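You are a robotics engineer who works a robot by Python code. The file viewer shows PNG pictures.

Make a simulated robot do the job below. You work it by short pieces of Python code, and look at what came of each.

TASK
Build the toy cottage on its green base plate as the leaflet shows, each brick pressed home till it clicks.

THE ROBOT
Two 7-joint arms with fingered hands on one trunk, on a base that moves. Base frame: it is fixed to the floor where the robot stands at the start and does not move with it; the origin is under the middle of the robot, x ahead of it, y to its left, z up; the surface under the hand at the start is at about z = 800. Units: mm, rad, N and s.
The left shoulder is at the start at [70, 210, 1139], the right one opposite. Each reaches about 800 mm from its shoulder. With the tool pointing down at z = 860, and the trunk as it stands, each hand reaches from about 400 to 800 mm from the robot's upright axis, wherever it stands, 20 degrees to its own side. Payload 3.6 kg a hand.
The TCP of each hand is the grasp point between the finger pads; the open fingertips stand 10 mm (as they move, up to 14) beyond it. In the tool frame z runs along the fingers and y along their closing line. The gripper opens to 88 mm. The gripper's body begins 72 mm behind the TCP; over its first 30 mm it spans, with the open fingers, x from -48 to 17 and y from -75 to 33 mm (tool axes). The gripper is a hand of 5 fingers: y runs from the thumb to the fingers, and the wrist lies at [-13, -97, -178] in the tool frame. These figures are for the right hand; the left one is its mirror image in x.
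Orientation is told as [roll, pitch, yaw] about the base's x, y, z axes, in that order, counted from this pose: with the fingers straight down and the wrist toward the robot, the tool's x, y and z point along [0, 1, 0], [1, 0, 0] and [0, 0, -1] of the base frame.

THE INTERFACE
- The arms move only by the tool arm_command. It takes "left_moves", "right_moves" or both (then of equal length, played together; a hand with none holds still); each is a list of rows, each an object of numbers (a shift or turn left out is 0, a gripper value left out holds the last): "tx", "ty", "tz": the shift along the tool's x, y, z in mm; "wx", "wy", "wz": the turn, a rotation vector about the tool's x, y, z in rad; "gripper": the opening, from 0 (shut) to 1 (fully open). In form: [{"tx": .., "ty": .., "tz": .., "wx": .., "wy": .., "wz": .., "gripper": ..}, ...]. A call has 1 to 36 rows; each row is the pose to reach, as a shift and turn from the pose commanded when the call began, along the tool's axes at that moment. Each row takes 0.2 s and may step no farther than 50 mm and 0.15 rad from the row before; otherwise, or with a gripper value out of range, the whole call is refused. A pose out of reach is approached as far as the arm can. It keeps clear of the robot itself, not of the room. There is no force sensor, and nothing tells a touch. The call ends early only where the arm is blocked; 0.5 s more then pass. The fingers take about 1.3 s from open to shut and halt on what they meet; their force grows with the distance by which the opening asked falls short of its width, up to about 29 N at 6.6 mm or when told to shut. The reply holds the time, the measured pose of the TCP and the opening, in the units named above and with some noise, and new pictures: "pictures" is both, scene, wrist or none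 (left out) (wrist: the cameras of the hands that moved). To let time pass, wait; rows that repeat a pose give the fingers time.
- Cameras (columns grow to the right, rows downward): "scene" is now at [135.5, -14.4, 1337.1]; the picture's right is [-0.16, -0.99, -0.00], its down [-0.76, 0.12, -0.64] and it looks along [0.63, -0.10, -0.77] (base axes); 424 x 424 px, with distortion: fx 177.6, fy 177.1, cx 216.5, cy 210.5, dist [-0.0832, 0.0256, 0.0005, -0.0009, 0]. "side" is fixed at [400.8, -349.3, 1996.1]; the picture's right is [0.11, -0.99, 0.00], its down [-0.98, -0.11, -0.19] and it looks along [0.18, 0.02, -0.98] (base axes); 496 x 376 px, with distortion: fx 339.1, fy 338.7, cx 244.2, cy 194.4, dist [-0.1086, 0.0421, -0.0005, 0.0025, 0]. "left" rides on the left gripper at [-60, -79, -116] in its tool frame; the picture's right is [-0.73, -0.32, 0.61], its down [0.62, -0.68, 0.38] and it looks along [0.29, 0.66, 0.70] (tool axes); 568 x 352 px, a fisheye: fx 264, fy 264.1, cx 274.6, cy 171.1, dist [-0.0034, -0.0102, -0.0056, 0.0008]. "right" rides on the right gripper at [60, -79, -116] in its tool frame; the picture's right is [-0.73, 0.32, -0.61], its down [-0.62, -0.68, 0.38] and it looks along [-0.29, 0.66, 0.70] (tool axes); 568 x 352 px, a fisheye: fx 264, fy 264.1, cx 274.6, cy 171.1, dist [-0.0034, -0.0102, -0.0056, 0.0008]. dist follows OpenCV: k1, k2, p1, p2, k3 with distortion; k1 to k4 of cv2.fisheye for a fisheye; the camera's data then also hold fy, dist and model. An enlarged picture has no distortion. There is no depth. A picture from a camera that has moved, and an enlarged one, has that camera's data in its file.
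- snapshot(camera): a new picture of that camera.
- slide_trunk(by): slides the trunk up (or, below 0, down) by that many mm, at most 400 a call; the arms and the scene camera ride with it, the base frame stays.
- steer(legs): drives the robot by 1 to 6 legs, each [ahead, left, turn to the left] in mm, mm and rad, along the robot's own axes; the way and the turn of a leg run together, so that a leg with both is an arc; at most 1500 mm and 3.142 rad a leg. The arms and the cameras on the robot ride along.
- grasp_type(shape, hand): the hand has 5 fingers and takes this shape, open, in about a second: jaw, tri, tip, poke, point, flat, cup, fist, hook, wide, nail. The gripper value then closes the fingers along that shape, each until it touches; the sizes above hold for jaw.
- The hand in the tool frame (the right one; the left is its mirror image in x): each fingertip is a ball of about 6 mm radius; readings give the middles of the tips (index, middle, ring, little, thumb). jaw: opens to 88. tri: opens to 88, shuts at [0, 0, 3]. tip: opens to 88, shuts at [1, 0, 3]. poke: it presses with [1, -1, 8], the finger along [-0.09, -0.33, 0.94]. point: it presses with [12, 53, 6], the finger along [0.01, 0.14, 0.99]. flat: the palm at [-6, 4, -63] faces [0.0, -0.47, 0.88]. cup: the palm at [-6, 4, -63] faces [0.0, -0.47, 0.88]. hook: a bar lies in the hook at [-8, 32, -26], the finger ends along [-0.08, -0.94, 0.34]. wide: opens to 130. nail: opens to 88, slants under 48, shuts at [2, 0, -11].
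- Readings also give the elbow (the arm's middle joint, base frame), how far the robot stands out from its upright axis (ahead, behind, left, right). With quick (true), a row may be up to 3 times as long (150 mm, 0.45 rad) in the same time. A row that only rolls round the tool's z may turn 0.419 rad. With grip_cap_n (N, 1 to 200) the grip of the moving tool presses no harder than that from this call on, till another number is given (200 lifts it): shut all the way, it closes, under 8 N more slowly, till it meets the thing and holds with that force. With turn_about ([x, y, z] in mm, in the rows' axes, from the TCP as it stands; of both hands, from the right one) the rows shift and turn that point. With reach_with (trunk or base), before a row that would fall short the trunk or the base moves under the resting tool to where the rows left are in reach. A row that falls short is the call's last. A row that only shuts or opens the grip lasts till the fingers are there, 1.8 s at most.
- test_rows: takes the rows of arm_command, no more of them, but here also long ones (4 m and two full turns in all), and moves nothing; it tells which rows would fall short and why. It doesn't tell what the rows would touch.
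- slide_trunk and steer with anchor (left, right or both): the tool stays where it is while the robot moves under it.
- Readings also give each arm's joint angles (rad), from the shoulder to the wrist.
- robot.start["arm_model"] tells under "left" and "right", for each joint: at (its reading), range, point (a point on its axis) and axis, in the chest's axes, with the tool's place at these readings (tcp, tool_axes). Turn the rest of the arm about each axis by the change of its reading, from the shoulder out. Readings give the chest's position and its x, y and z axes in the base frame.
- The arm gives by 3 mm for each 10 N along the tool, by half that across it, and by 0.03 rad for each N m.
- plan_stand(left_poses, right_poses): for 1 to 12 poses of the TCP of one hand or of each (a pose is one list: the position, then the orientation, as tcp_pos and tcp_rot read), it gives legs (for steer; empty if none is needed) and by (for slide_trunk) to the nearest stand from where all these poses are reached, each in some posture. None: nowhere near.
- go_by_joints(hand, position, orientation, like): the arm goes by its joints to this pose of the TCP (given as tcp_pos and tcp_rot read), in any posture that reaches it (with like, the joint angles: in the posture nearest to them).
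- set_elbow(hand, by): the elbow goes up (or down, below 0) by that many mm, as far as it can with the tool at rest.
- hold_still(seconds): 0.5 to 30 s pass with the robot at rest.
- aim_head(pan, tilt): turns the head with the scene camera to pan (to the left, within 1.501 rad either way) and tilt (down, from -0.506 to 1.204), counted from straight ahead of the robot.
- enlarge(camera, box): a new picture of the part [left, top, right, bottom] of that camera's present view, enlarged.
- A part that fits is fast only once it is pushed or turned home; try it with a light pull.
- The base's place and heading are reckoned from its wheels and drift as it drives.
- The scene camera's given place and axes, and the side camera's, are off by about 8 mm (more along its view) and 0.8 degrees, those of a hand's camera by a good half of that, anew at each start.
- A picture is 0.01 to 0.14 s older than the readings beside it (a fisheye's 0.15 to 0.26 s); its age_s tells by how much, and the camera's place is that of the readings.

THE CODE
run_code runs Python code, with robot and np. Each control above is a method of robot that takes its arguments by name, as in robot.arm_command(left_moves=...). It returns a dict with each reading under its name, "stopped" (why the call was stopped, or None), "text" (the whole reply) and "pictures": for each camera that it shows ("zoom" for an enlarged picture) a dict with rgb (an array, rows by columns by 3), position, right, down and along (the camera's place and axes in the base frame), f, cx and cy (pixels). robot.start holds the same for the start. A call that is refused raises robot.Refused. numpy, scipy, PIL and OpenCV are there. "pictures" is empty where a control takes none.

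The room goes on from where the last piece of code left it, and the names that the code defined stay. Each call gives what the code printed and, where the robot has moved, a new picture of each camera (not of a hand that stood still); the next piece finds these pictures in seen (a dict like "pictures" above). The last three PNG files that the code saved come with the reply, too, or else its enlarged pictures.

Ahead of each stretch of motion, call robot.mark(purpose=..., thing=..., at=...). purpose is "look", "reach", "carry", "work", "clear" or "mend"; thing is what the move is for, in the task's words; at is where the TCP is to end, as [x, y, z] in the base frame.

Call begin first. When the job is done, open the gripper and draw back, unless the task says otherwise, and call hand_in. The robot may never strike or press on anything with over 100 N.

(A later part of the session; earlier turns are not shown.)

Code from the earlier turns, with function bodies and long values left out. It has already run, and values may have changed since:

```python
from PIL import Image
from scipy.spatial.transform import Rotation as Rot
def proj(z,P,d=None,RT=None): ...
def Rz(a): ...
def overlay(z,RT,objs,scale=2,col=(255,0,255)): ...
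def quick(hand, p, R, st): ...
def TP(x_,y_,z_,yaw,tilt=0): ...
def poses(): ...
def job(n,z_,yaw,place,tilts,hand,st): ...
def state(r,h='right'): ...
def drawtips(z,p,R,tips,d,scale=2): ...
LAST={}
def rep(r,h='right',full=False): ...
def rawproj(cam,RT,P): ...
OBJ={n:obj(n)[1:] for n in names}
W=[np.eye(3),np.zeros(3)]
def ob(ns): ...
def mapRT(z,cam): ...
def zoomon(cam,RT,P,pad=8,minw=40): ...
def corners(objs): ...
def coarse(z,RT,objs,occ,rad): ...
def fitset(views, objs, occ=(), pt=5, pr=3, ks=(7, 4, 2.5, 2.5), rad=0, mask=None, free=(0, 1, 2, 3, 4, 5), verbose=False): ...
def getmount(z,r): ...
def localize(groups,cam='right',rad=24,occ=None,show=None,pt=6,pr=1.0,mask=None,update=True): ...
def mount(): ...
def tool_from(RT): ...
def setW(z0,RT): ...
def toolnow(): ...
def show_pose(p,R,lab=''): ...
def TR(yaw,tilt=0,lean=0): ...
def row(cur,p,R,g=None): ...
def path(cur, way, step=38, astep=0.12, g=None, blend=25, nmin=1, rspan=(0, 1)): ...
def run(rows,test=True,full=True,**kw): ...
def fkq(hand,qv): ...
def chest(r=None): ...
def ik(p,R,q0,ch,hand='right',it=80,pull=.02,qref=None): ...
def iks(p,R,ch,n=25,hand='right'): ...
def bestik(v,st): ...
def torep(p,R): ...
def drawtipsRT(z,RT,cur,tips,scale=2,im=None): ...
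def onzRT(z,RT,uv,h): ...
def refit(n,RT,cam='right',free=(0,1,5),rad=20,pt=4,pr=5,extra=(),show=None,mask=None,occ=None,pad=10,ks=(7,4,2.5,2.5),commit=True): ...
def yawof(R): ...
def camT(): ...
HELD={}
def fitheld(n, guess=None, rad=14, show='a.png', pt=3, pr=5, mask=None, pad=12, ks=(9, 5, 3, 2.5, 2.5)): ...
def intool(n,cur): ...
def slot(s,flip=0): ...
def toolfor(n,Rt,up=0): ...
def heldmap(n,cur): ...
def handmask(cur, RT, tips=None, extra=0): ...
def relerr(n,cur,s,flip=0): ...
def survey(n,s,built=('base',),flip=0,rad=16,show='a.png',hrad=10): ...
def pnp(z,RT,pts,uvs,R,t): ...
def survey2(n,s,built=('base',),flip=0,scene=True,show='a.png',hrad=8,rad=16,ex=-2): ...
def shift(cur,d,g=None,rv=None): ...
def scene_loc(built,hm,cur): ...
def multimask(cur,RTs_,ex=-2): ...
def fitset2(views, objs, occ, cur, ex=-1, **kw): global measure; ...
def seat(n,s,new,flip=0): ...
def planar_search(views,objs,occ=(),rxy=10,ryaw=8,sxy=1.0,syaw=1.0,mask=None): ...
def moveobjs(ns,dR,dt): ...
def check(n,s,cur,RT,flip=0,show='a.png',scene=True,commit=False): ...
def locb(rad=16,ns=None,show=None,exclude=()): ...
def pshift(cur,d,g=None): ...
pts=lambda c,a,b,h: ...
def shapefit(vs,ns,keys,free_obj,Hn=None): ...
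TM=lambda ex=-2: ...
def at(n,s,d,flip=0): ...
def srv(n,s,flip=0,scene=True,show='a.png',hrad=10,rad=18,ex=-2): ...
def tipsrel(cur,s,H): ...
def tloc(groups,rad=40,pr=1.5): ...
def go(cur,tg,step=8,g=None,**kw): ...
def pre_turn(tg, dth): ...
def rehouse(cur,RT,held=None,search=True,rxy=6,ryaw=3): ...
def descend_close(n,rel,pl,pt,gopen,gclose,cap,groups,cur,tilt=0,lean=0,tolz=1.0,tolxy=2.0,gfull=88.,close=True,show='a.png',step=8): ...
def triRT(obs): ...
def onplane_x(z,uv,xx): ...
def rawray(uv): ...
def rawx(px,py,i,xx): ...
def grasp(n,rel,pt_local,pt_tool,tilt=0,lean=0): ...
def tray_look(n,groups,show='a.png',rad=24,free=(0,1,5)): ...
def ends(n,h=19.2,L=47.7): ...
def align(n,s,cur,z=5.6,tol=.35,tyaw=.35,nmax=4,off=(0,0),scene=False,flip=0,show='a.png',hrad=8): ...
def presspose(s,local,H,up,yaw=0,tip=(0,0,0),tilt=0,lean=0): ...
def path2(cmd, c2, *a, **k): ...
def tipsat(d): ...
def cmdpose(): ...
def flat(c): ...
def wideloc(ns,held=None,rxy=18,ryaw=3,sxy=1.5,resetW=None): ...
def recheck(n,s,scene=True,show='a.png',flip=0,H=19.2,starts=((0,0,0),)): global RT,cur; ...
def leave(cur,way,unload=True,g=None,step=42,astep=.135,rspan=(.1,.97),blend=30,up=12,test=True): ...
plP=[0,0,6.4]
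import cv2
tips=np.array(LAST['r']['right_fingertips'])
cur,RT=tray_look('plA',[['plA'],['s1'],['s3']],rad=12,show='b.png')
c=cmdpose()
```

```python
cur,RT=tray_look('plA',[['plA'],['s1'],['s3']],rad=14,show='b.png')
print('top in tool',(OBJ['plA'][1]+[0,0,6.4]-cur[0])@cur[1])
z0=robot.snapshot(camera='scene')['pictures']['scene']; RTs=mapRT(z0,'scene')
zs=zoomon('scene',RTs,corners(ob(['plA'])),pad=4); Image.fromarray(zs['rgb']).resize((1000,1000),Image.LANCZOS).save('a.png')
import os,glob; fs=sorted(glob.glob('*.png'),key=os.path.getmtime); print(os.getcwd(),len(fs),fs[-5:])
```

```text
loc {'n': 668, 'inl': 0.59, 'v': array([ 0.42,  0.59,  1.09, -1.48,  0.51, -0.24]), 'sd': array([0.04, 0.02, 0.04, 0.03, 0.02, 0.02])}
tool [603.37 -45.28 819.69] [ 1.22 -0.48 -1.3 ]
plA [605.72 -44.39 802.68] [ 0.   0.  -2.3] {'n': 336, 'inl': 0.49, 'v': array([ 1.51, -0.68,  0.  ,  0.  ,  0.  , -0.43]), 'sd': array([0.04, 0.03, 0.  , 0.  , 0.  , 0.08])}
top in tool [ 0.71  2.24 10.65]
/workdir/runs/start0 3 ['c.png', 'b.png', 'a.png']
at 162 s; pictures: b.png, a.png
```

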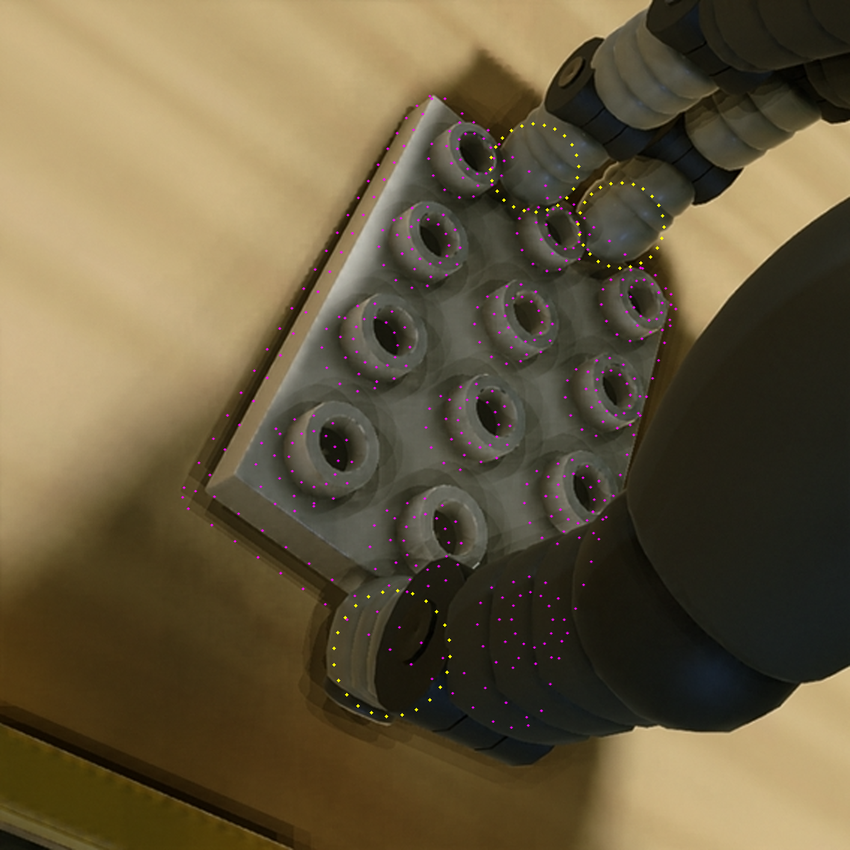

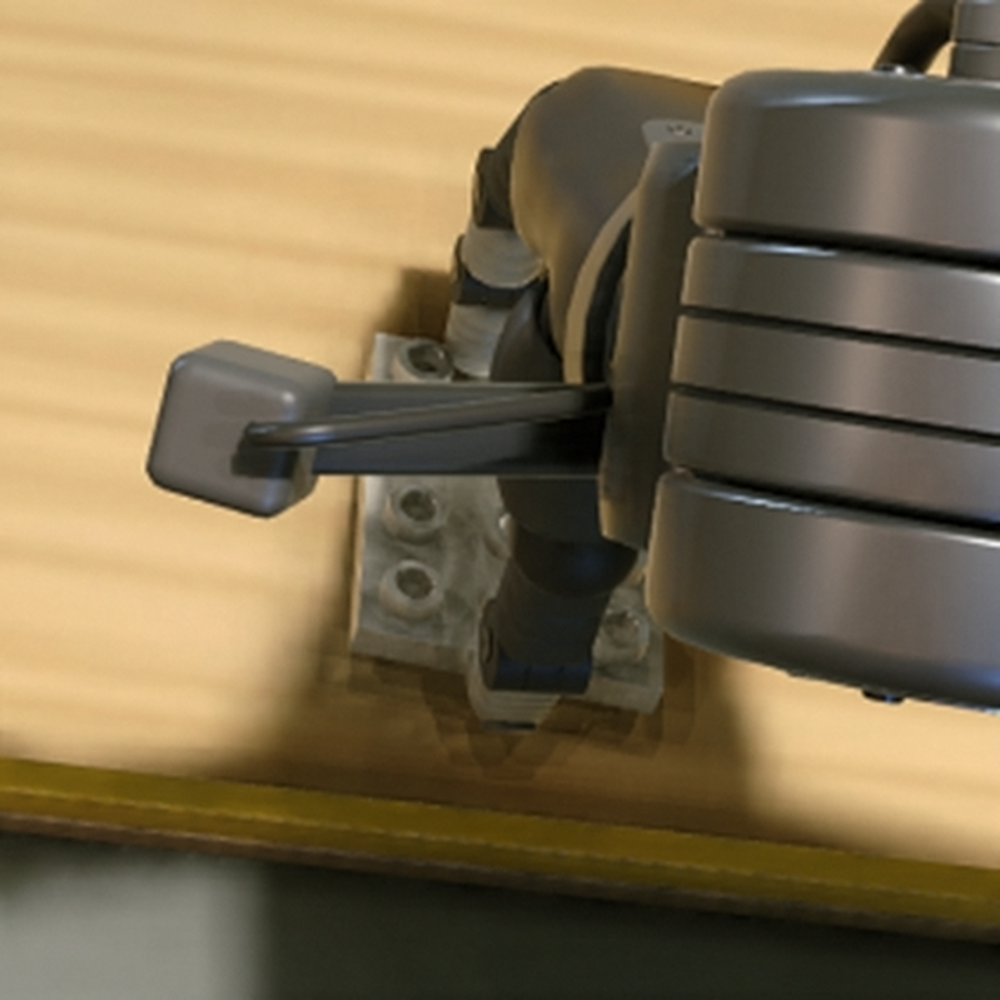

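```python
def multifit(n,R0_,t0,starts,mask=None,rad=14):
    RT=camT(); z=zoomon('right',RT,corners([(n,R0_,t0)]),pad=14); best=None
    for d,rv in starts:
        R=Rot.from_rotvec(np.radians(rv)).as_matrix()@R0_; t=t0+np.array(d,float)
        dR,dt,info=fitset([(z,RT)],[(n,R,t)],(),3,5,rad=rad,mask=mask,ks=(9,5,3,2.5,2.5)); c=(info['inl'],dR@R,dR@t+dt)
        if best is None or c[0]>best[0]: best=c
    HELD[n]=best[1:]; print('held',n,HELD[n][1],HELD[n][0][:,2].round(3).tolist(),'inl',best[0])
    Image.fromarray(overlay(z,RT,[(n,)+HELD[n]])).save('a.png')
R0_=np.array([[0,1,0],[1,0,0],[0,0,-1.]])
multifit('plA',R0_,np.array([1,1,17.]),[((dx,dy,dz),(a,0,0)) for dx in(0,) for dy in(0,2) for dz in(-2,0,2) for a in(0,4,8)],mask=TM())
R,t=HELD['plA']; print('near/far top edge in tool',t+R@[-31.75,0,6.4],t+R@[31.75,0,6.4]); print(LAST['r']['right_fingertips'])
```

```text
held plA [ 0.07  2.66 16.11] [0.002, 0.106, -0.994] inl 0.79
near/far top edge in tool [  0.47 -28.23   6.38] [-0.31 34.91 13.11]
[[7.3, 32.0, 4.5], [-8.5, 34.4, 4.3], [-21.2, -4.4, -55.5], [-30.6, -4.7, -58.4], [-0.3, -33.9, 3.0]]
at 162 s; pictures: a.png
```

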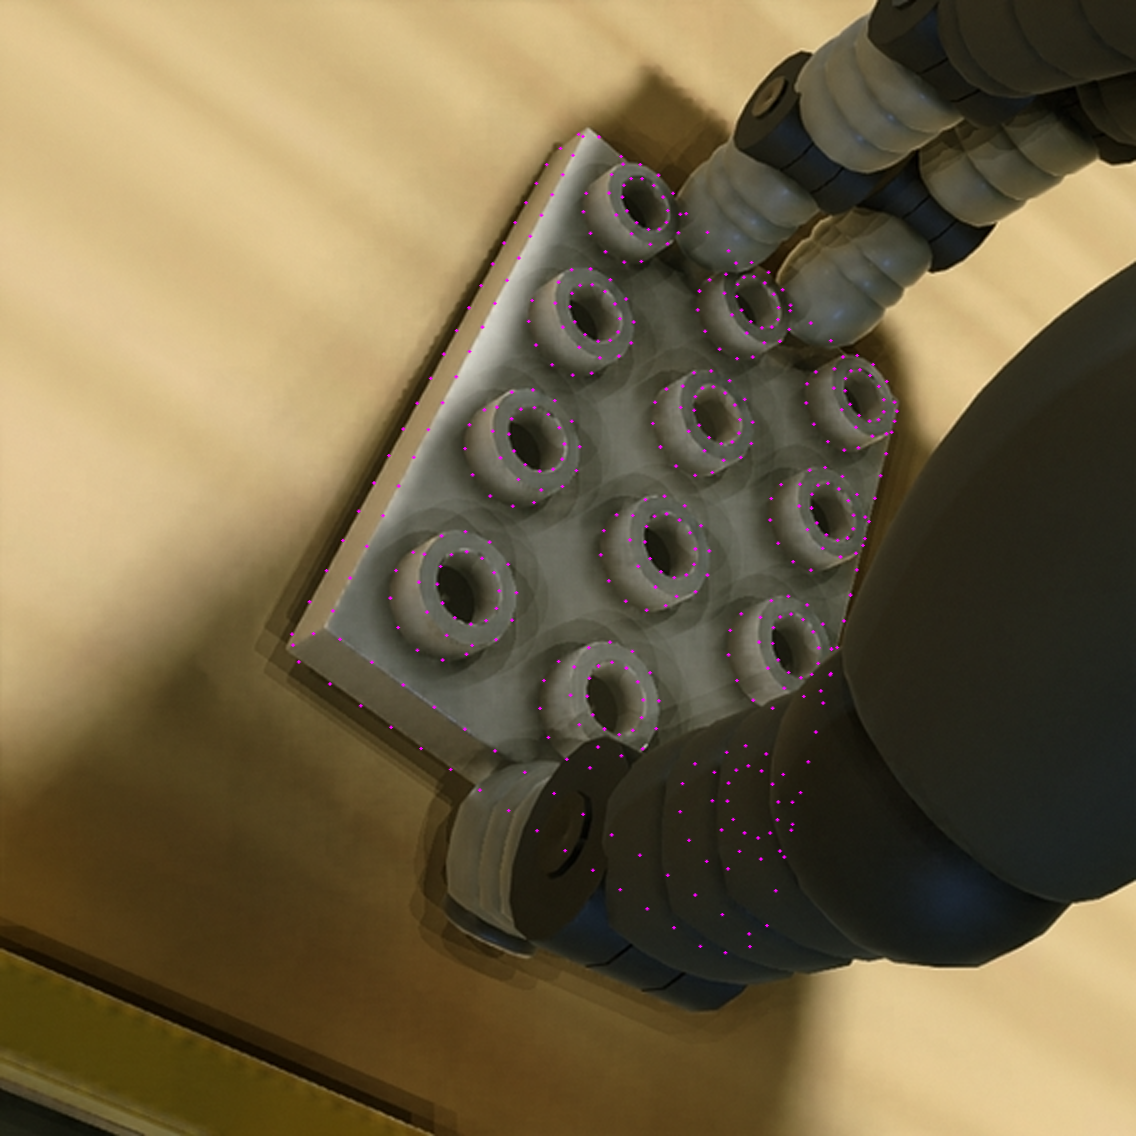

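```python
robot.mark(purpose='mend',thing='white 3x4 plate',at=[604.5,-42,816.3])
g=70/88
r=run([dict(gripper=g),dict(ty=1.2,tz=2.5,gripper=g),dict(ty=1.2,tz=5,gripper=g),dict(ty=1.2,tz=5,gripper=g),dict(ty=1.2,tz=5,gripper=g)],test=False)
OBJ['plA']=(Rz(np.radians(-1.8)),np.array([605.5,-43.7,802.68]))
cur,RT=tray_look('plA',[['s1'],['s3'],['orange'],['plA']],rad=14,show='b.png')
print('top in tool',(OBJ['plA'][1]+[0,0,6.4]-cur[0])@cur[1]); c=cmdpose(); show_pose(*c,'cmd')
```

```text
t 163.9 stop None pos [605.2, -42.2, 815.3] rot [ 0.06 -0.29 -1.2 ] open 72.4
 tips [[6.6, 41.1, 3.6], [-8.1, 41.1, 3.6], [-20.8, -5.9, -46.1], [-30.6, -7.4, -51.7], [1.2, -42.5, 3.4]] 
 q [0.85, 1.129, -1.445, 2.028, 0.351, -1.189, 1.62] elbow [421.8, -312.7, 1102.2] base [69.6, 59.9, 0.384] chest [68.1, 58.8, 1202.9]
loc {'n': 859, 'inl': 0.61, 'v': array([ 0.46, -1.19, -1.21,  0.93, -0.28,  0.25]), 'sd': array([0.04, 0.02, 0.03, 0.02, 0.01, 0.01])}
tool [603.82 -43.85 816.46] [ 0.24 -0.45 -1.55]
plA [605.5  -43.73 802.68] [ 0.    0.   -2.22] {'n': 376, 'inl': 0.8, 'v': array([ 0.  , -0.03,  0.  ,  0.  ,  0.  , -0.42]), 'sd': array([0.02, 0.02, 0.  , 0.  , 0.  , 0.06])}
top in tool [0.13 1.62 7.39]
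cmd [603.16 -42.56 816.24] [ 0.23 -0.51 -1.11]
at 164 s; pictures: scene, right, side, b.png
```

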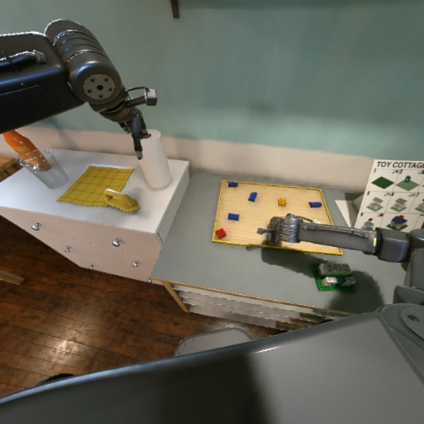

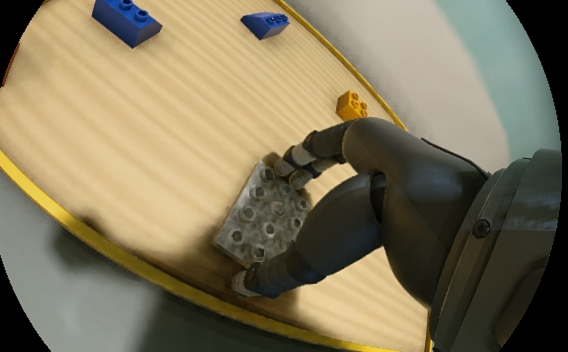

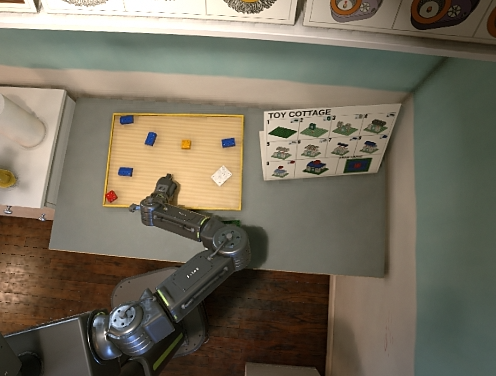

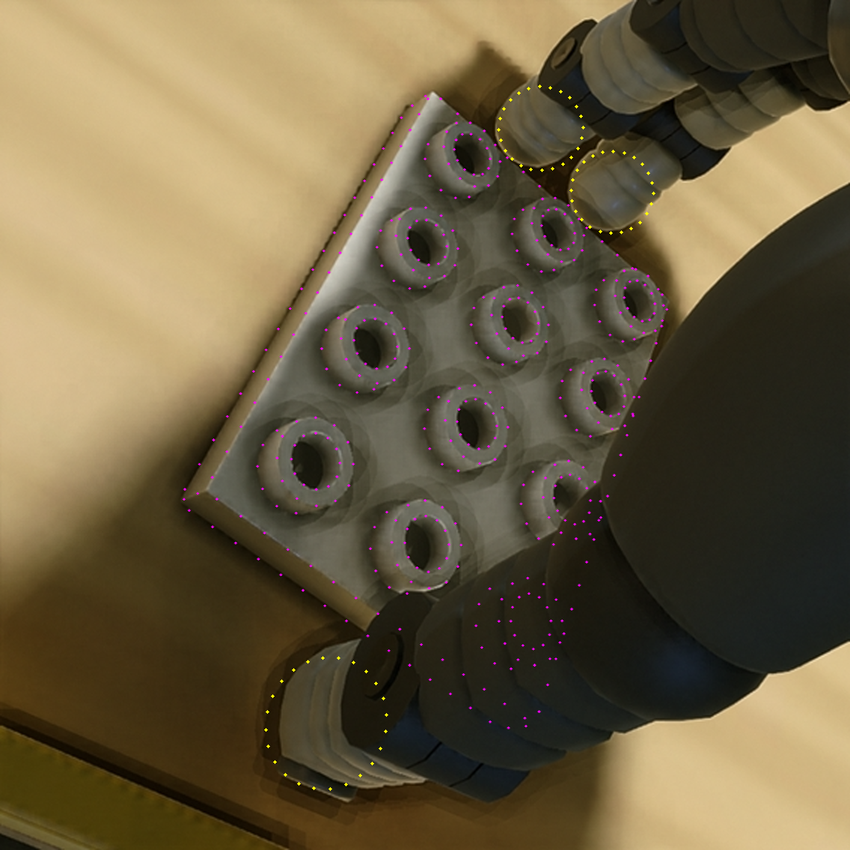

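```python
r=run([dict(gripper=50/88)]*3,test=False,grip_cap_n=10)
fitheld('plA',intool('plA',cur),rad=20,mask=TM(),show=None); R,t=HELD['plA']; print('near/far top edge in tool',t+R@[-31.75,0,6.4],t+R@[31.75,0,6.4])
robot.mark(purpose='carry',thing='white 3x4 plate',at=[round(float(v),1) for v in W[0].T@(at('plA','plR',(0,0,0))[0]-W[1])])
r=run([dict(tz=-z) for z in (1,2,4,7,10,10)],test=False)
R,t=HELD['plA']; multifit('plA',R,t,[((0,0,0),(0,0,0)),((0,0,3),(5,0,0)),((0,0,8),(0,0,0))],mask=TM())
R,t=HELD['plA']; print('near/far top edge in tool',t+R@[-31.75,0,6.4],t+R@[31.75,0,6.4])
```

```text
t 165.3 stop None pos [604.4, -42.3, 815.6] rot [ 0.17 -0.17 -1.2 ] open 59.0
 tips [[7.9, 36.3, 3.3], [-8.3, 34.6, 3.7], [-20.3, -5.9, -52.2], [-30.2, -5.8, -57.2], [-0.3, -35.2, 2.9]] 
 q [0.852, 1.129, -1.443, 2.028, 0.356, -1.19, 1.618] elbow [421.8, -312.7, 1102.2] base [69.6, 59.9, 0.384] chest [70.0, 59.0, 1203.2]
held plA t [-0.22  1.22 14.75] zaxis [0.003, 0.001, -1.0] {'n': 384, 'inl': 0.81, 'v': array([-0.33, -0.37,  0.96, -0.39,  0.04, -0.55]), 'sd': array([0.08, 0.12, 0.17, 0.14, 0.14, 0.07])}
near/far top edge in tool [ -0.13 -30.53   8.32] [-0.26 32.97  8.39]
t 167.1 stop None pos [605.9, -41.0, 825.7] rot [ 0.17 -0.11 -1.2 ] open 38.4
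 tips [[8.3, 24.2, 3.0], [-8.1, 26.6, 4.0], [-21.3, -5.1, -53.2], [-31.2, -5.0, -57.6], [0.1, -24.9, 2.4]] 
 q [0.864, 1.141, -1.433, 2.051, 0.377, -1.206, 1.604] elbow [418.0, -313.5, 1107.2] base [69.6, 59.9, 0.384] chest [70.4, 58.9, 1203.2]
held plA [ 0.57  2.51 23.48] [0.005, -0.028, -1.0] inl 0.86
near/far top edge in tool [  0.8  -29.41  17.97] [ 0.41 34.07 16.2 ]
at 167 s; pictures: scene, right, side, a.png
```

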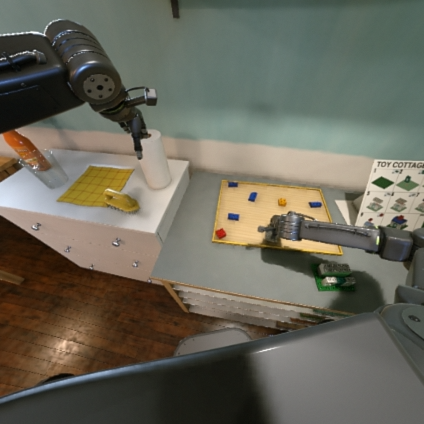

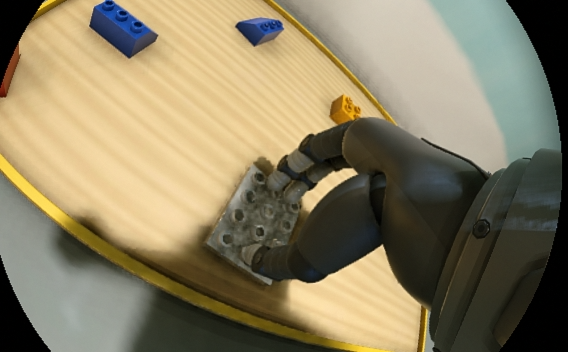

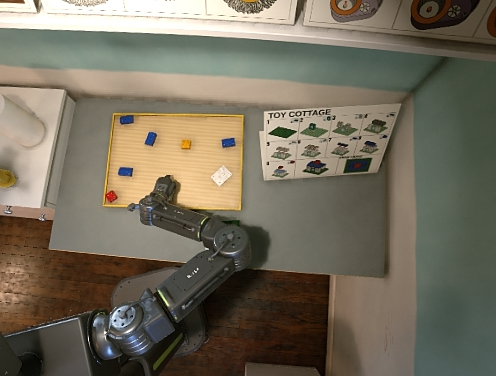

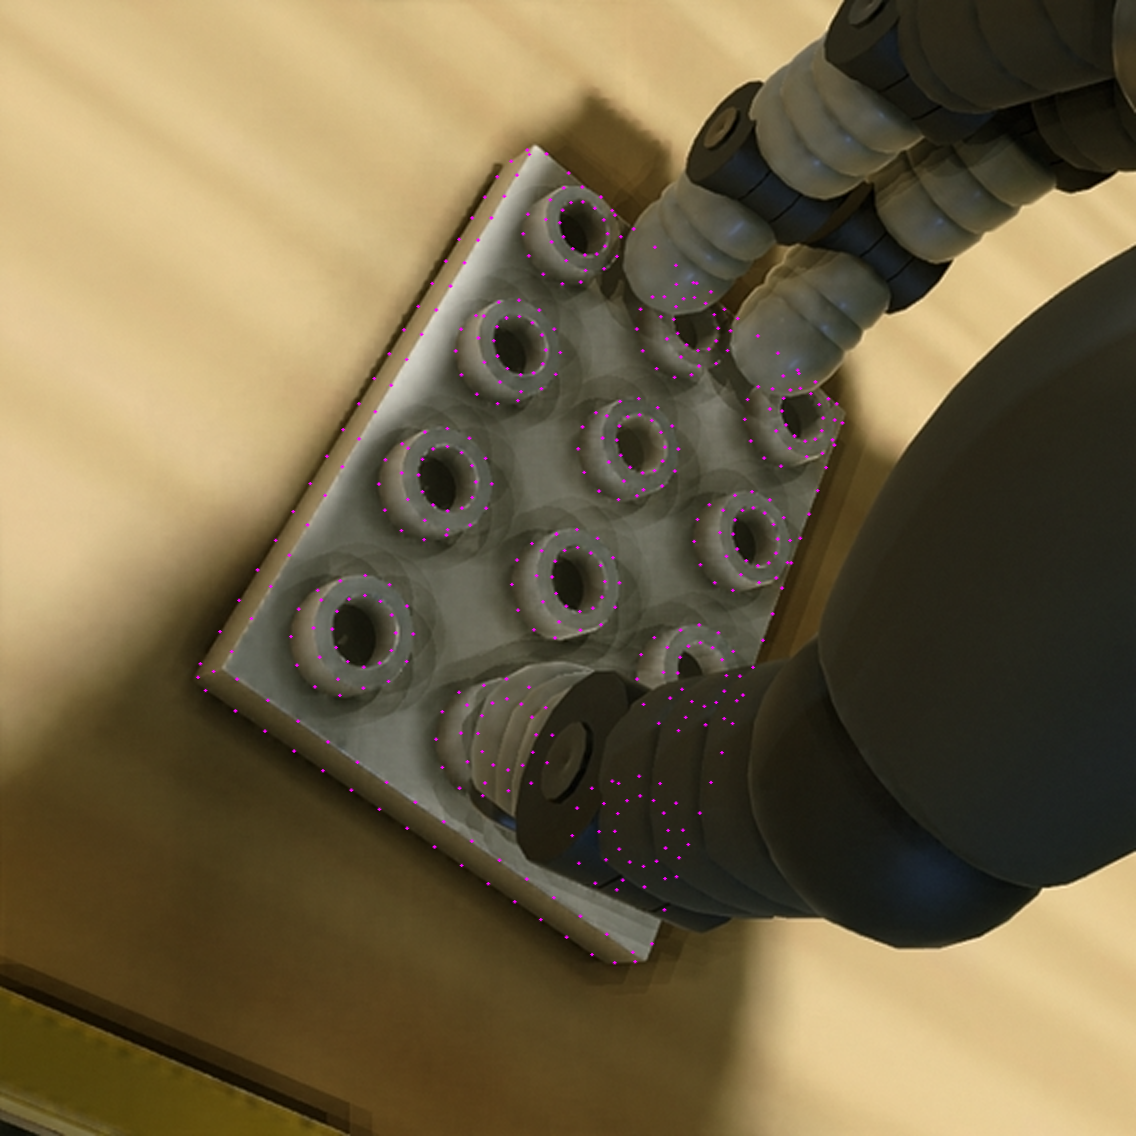

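```python
robot.mark(purpose='mend',thing='white 3x4 plate',at=[605.5,-42,835])
r=run([dict(tz=-6),dict(tz=-12)],test=False,full=False)
r=rep(robot.grasp_type(shape='nail',hand='right'),full=True)
r=run([dict(gripper=30/88)]*2,test=False,grip_cap_n=5)
cur,RT=tray_look('plA',[['s1'],['s3'],['orange'],['plA']],rad=14,show='b.png')
print('top in tool',(OBJ['plA'][1]+[0,0,6.4]-cur[0])@cur[1])
z=robot.snapshot(camera='right')['pictures']['right']; Image.fromarray(z['rgb']).resize((1136,704),Image.LANCZOS).save('c.png')
z0=robot.snapshot(camera='scene')['pictures']['scene']; RTs=mapRT(z0,'scene')
zs=zoomon('scene',RTs,corners(ob(['plA'])),pad=8); Image.fromarray(zs['rgb']).resize((900,900),Image.LANCZOS).save('a.png')
```

```text
t 168.1 stop None pos [604.2, -42.1, 838.3] rot [ 0.06 -0.17 -1.2 ] open 47.8
t 169.0 stop None pos [604.1, -42.0, 838.2] rot [ 0.06 -0.17 -1.2 ] open 82.5
 tips [[0.1, 49.2, 1.7], [-6.8, -3.2, -36.0], [-20.5, -6.0, -46.1], [-31.6, -6.4, -52.2], [0.2, -49.9, 0.9]] 
 q [0.878, 1.155, -1.419, 2.08, 0.401, -1.229, 1.59] elbow [419.7, -315.9, 1112.8] base [69.6, 59.9, 0.384] chest [70.5, 58.9, 1203.1]
t 170.8 stop None pos [604.1, -42.0, 838.2] rot [ 0.06 -0.17 -1.2 ] open 30.9
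 tips [[0.9, 21.1, -11.7], [-7.2, -3.7, -40.0], [-20.5, -6.0, -46.1], [-29.8, -6.5, -52.2], [1.2, -21.0, -11.5]] 
 q [0.878, 1.155, -1.419, 2.08, 0.401, -1.229, 1.59] elbow [419.7, -315.9, 1112.8] base [69.6, 59.9, 0.384] chest [70.5, 58.9, 1203.1]
loc {'n': 942, 'inl': 0.68, 'v': array([-0.51,  0.95, -0.09,  0.17, -0.37, -0.17]), 'sd': array([0.03, 0.02, 0.02, 0.02, 0.02, 0.01])}
tool [605.06 -44.05 839.87] [ 0.04  0.11 -1.32]
plA [605.05 -43.69 802.68] [ 0.    0.   -1.97] {'n': 400, 'inl': 0.78, 'v': array([-0.45,  0.05,  0.  ,  0.  ,  0.  ,  0.26]), 'sd': array([0.02, 0.02, 0.  , 0.  , 0.  , 0.06])}
top in tool [ 0.34  0.04 30.79]
at 171 s; pictures: scene, right, side, b.png, c.png, a.png
```

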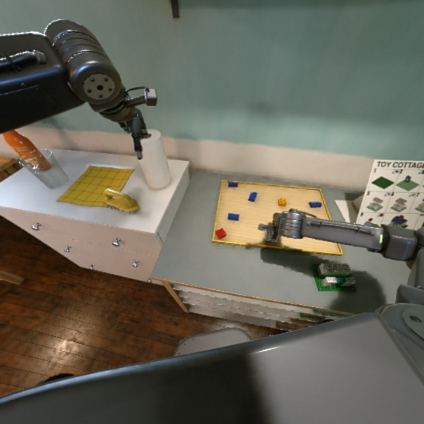

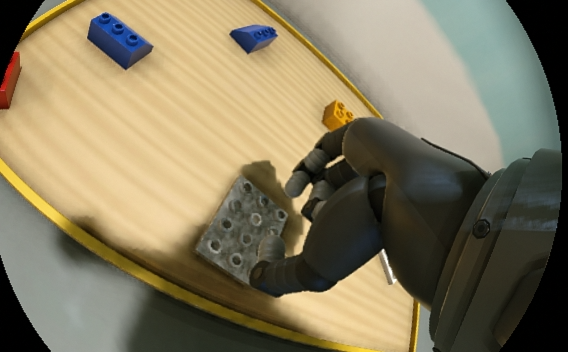

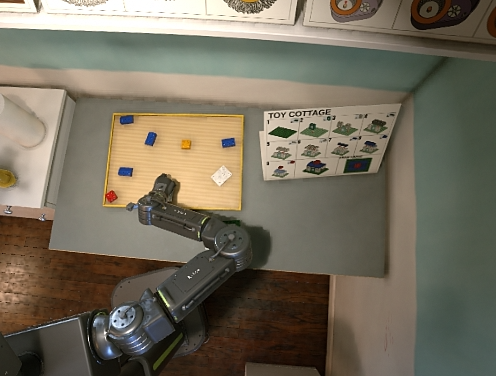

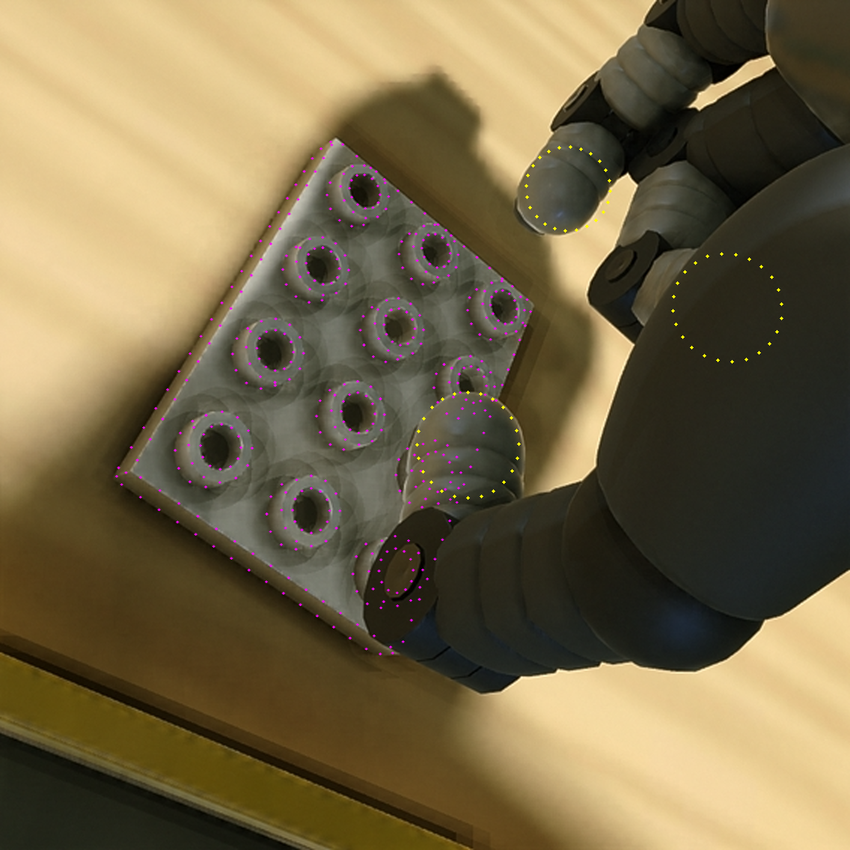

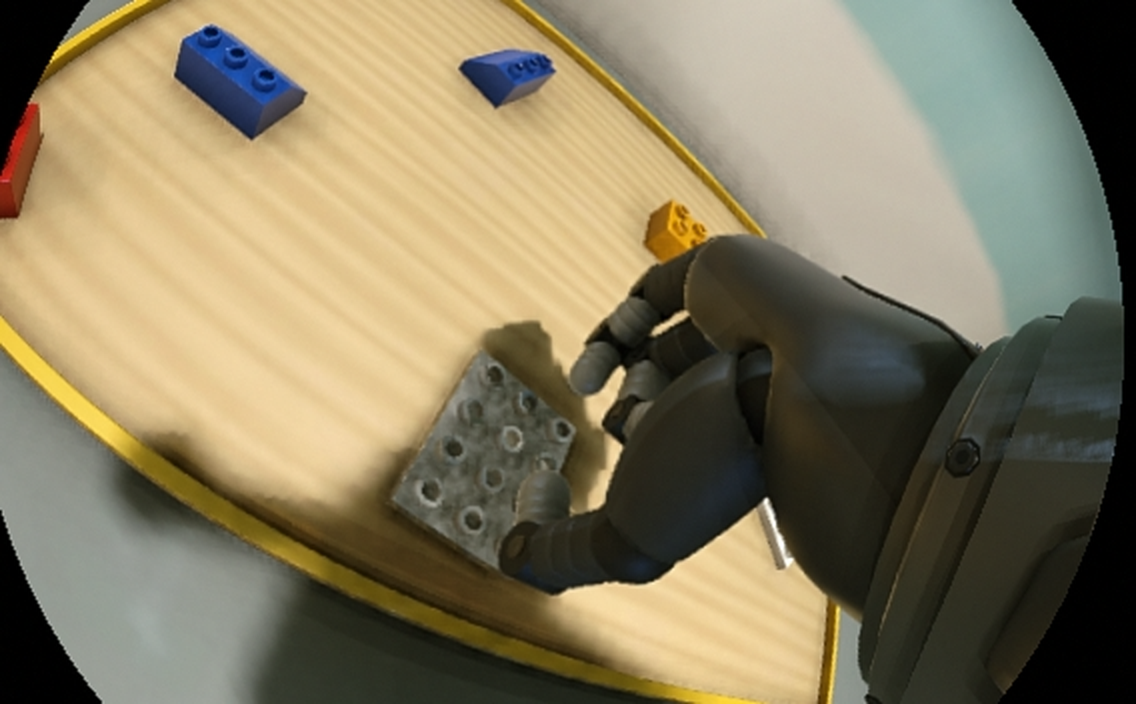

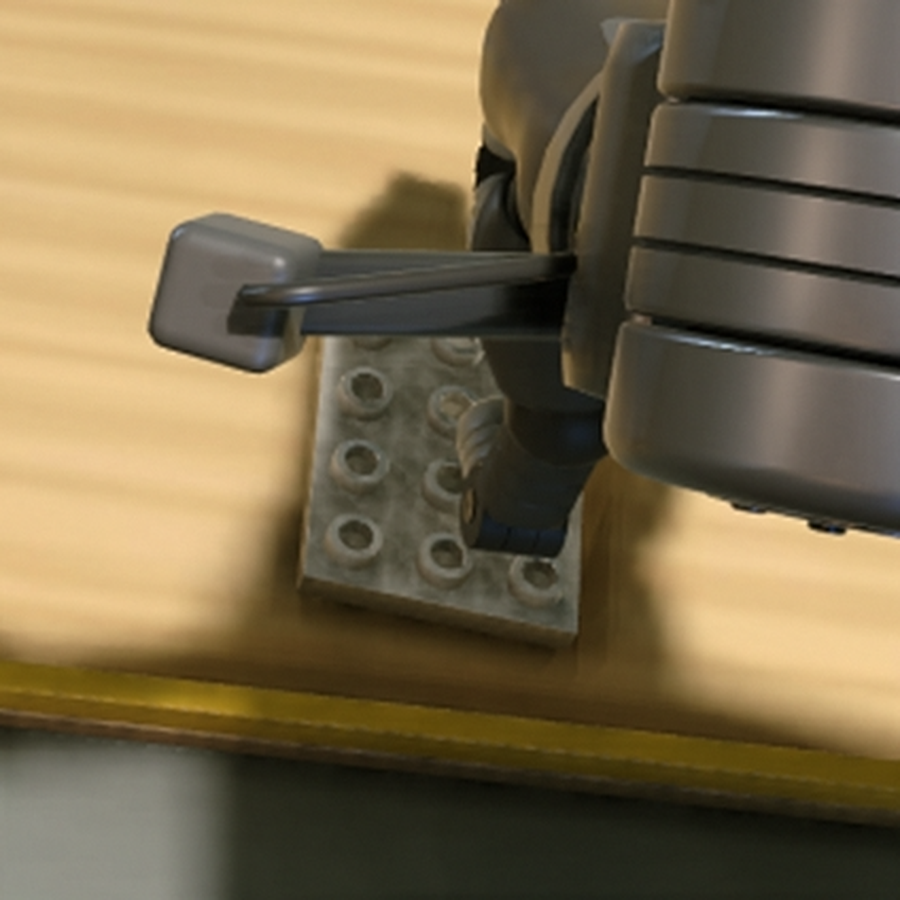

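```python
RTt=camT()
zA=zoomon('right',RTt,np.array([[1,21,-11.],[1,40,-25],[1,12,0]]),pad=10); zB=zoomon('right',RTt,np.array([[1,-21,-11.],[1,-45,-20],[1,-12,0]]),pad=12)
def grid(z,x,ys,zs):
    im=np.ascontiguousarray(np.array(Image.fromarray(np.clip(255*(z['rgb']/255.)**.6,0,255).astype(np.uint8)).resize((900,900),Image.LANCZOS))); k=900/z['rgb'].shape[1]
    for y in ys:
        for zz in zs:
            u,v=proj(z,np.array([[x,y,zz]],float),RT=RTt)[0]*k; cv2.circle(im,(int(u),int(v)),2,(255,0,255),-1)
            if zz==zs[-1]: cv2.putText(im,str(y),(int(u)-25,int(v)+15),0,.5,(255,0,0),1)
            if y==ys[0]: cv2.putText(im,'z%d'%zz,(int(u)-35,int(v)+5),0,.5,(0,0,255),1)
    return im
Image.fromarray(np.hstack([grid(zA,5,[10,15,20,25,30,35,40],[-25,-20,-15,-10,-5,0,5]),grid(zB,7,[-10,-15,-20,-25,-30,-35,-40,-45],[-25,-20,-15,-10,-5,0,5])])).save('a.png'); print(zA['rgb'].shape)
```

```text
(568, 568, 3)
at 171 s; pictures: a.png
```

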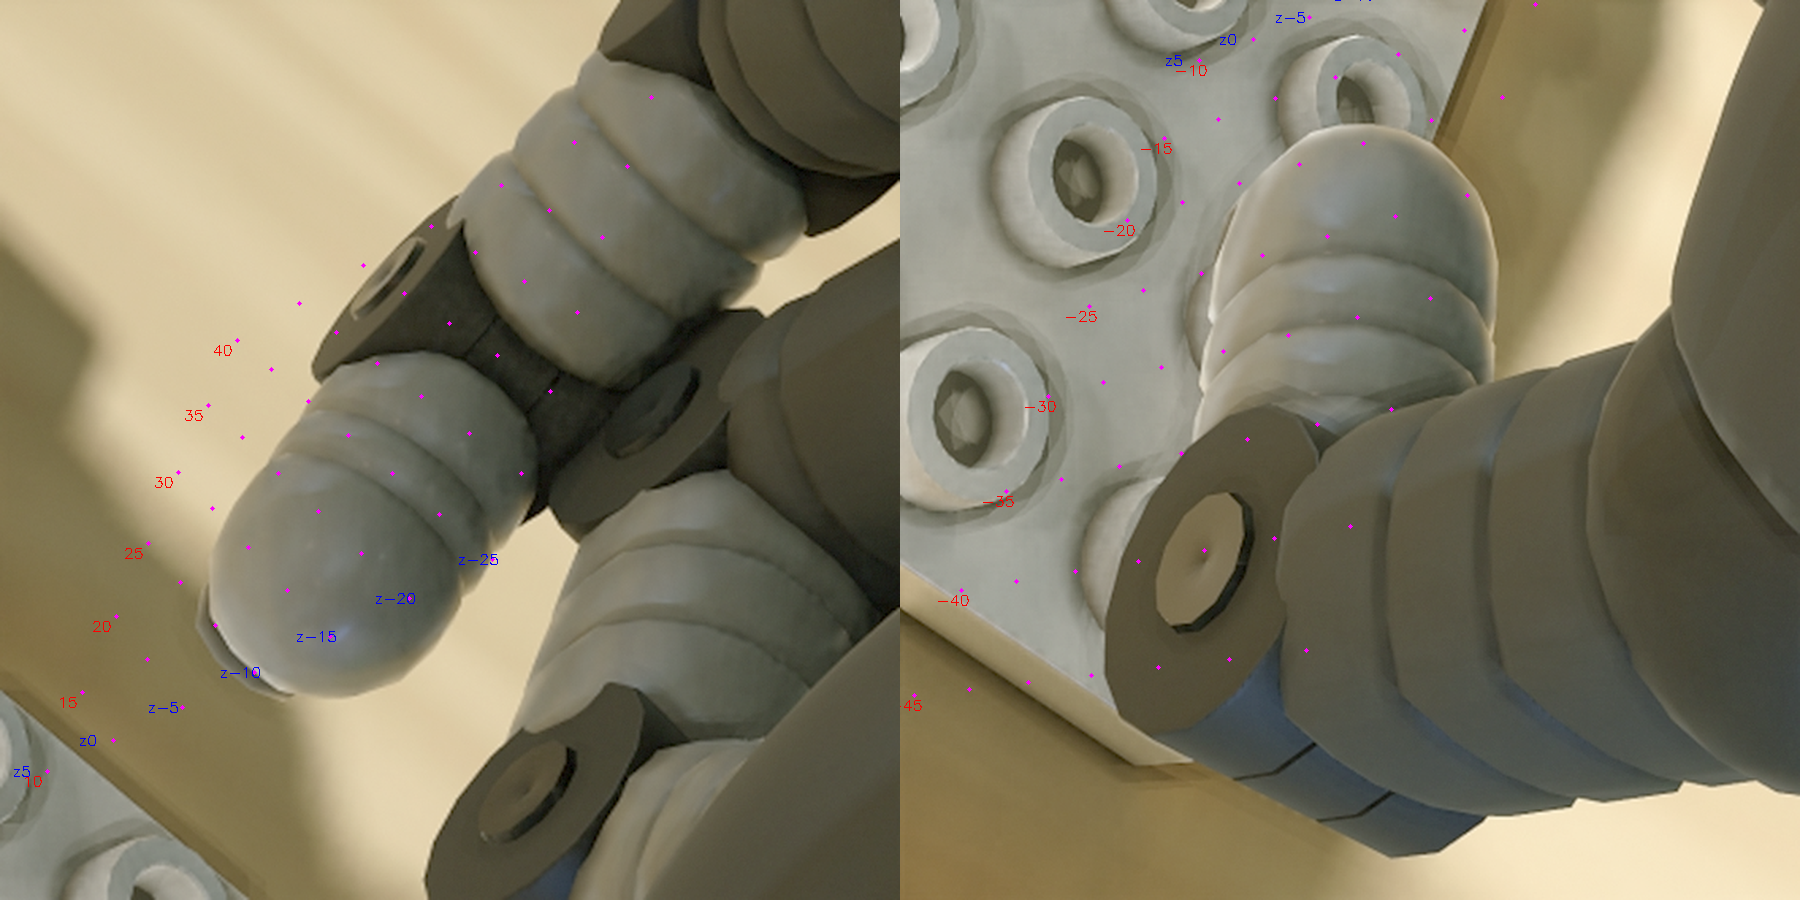

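```python
T={'plA+':(605,-44,812,88,0),'plA-':(605,-44,812,-92,0),'plB+':(685,-233,812,50,0),'plL+':(466,-240,850,100.6,0),'plR+':(475,-287,850,100.6,0),'plRhi':(475,-287,885,100.6,0),'plL-':(466,-240,850,-79.4,0),'plR-':(475,-287,850,-79.4,0)}
for cz in (1205,):
  for hd in (22,30,40,48):
    print(hd,{k:round(float(bestik(v,(69.6,60,hd,cz))[0]),2) for k,v in T.items()})
c=cmdpose()
for yw in (88,-92):
    rows=path(c,[(c[0]+[0,0,0.1],TR(yw))],astep=.3); print(yw,robot.test_rows(right_moves=rows)['text'][:300])
rows=path(c,[(c[0]+[0,0,0.1],TR(88))],astep=.3)+[row(c,np.array([475,-287,885.]),TR(100.6)),row(c,np.array([475,-287,850.]),TR(100.6)),row(c,np.array([466,-240,850.]),TR(100.6))]
print(robot.test_rows(right_moves=rows)['text'][:600])
```

```text
22 {'plA+': 0.75, 'plA-': 0.01, 'plB+': 0.62, 'plL+': 0.54, 'plR+': 0.44, 'plRhi': 0.37, 'plL-': -1.0, 'plR-': -1.0}
30 {'plA+': 0.8, 'plA-': -1.0, 'plB+': 0.18, 'plL+': 0.52, 'plR+': 0.41, 'plRhi': 0.35, 'plL-': -1.0, 'plR-': 0.09}
40 {'plA+': 0.48, 'plA-': -1.0, 'plB+': 0.08, 'plL+': 0.32, 'plR+': 0.32, 'plRhi': 0.28, 'plL-': 0.1, 'plR-': 0.19}
48 {'plA+': 0.4, 'plA-': -1.0, 'plB+': 0.23, 'plL+': 0.16, 'plR+': 0.17, 'plRhi': 0.14, 'plL-': 0.11, 'plR-': 0.22}
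88 every row is in reach
right fingertips at the last pose, as now bent (base frame): [[604.0, -21.0, 850.0], [611.0, -46.0, 879.0], [625.0, -49.0, 885.0], [634.0, -50.0, 891.0], [603.0, -63.0, 850.0]]
-92 every row is in reach
right fingertips at the last pose, as now bent (base frame): [[605.0, -63.0, 850.0], [597.0, -39.0, 879.0], [584.0, -36.0, 885.0], [575.0, -34.0, 891.0], [606.0, -21.0, 850.0]]
every row is in reach
right fingertips at the last pose, as now bent (base frame): [[462.0, -218.0, 860.0], [474.0, -240.0, 889.0], [488.0, -241.0, 895.0], [497.0, -240.0, 901.0], [470.0, -259.0, 860.0]]
at 171 s; pictures: scene, side
```

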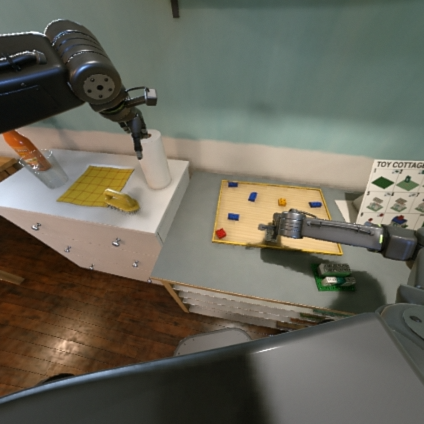

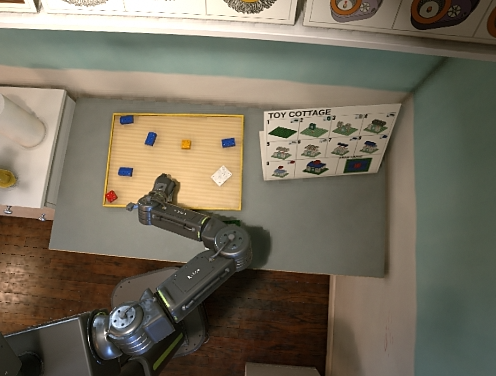

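```python
plN=[8,0,6.4]
tg=grasp('plA',90,plN,[1.2,1.2,6.0])
robot.mark(purpose='reach',thing='white 3x4 plate',at=[round(float(v),1) for v in W[0].T@(tg[0]+[0,0,-8]-W[1])])
rows=path(cur,[tg[0]+[0,0,12],tg],step=10,astep=.25,rspan=(0,.75),g=(30/88,43.5/88,0,.5),blend=8); rows+=rows[-1:]*2
for a,b in zip([{}]+rows,rows): assert np.linalg.norm([b[k]-a.get(k,0) for k in('wx','wy','wz')])<.41
try:
    r=run(rows,test=True,grip_cap_n=5)
except robot.Refused as e:
    print('refused',e); rows=path(cur,[tg[0]+[0,0,12],tg],step=10,astep=.14,rspan=(0,.85),g=(30/88,43.5/88,0,.5),blend=8); rows+=rows[-1:]*2; r=run(rows,test=True,grip_cap_n=5)
cur,RT=tray_look('plA',[['plA'],['s1'],['red']],rad=20,show='b.png')
print('row in tool',(OBJ['plA'][1]+OBJ['plA'][0]@plN-cur[0])@cur[1])
z=robot.snapshot(camera='right')['pictures']['right']; Image.fromarray(z['rgb']).resize((1136,704),Image.LANCZOS).save('c.png')
z0=robot.snapshot(camera='scene')['pictures']['scene']; RTs=mapRT(z0,'scene')
zs=zoomon('scene',RTs,corners(ob(['plA'])),pad=6); Image.fromarray(zs['rgb']).resize((900,900),Image.LANCZOS).save('a.png')
```

```text
test: every row is in reach
right fingertips at the last pose, as now bent (base frame): [[613.0, -22.0, 825.0], [620.0, -47.0, 854.0], [634.0, -50.0, 860.0], [643.0, -51.0, 866.0], [612.0, -64.0, 825.0]]
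refused row 2 steps farther than a row can; nothing moved
test: every row is in reach
right fingertips at the last pose, as now bent (base frame): [[613.0, -22.0, 825.0], [620.0, -47.0, 854.0], [634.0, -50.0, 860.0], [643.0, -51.0, 866.0], [612.0, -64.0, 825.0]]
t 174.7 stop None pos [615.0, -45.5, 814.8] rot [-0.17 -0.11 88.18] open 43.1
 tips [[1.0, 27.2, -11.3], [-7.4, -3.5, -38.6], [-20.5, -6.0, -46.1], [-29.8, -6.5, -52.2], [0.9, -29.6, -11.1]] 
 q [1.077, 1.173, -1.593, 1.585, 2.012, -0.679, -1.127] elbow [428.4, -315.7, 1130.0] base [69.6, 59.9, 0.384] chest [70.4, 59.5, 1200.6]
loc {'n': 741, 'inl': 0.76, 'v': array([-1.71,  2.04,  0.87, -0.24,  0.11, -0.03]), 'sd': array([0.03, 0.07, 0.05, 0.02, 0.02, 0.01])}
tool [616.29 -48.   814.69] [-0.09 -0.31 88.13]
plA [605.03 -43.69 802.68] [ 0.    0.   -2.04] {'n': 404, 'inl': 0.9, 'v': array([-0.02,  0.  ,  0.  ,  0.  ,  0.  , -0.08]), 'sd': array([0.02, 0.02, 0.  , 0.  , 0.  , 0.05])}
row in tool [3.4  3.89 5.62]
at 175 s; pictures: scene, right, side, b.png, c.png, a.png
```

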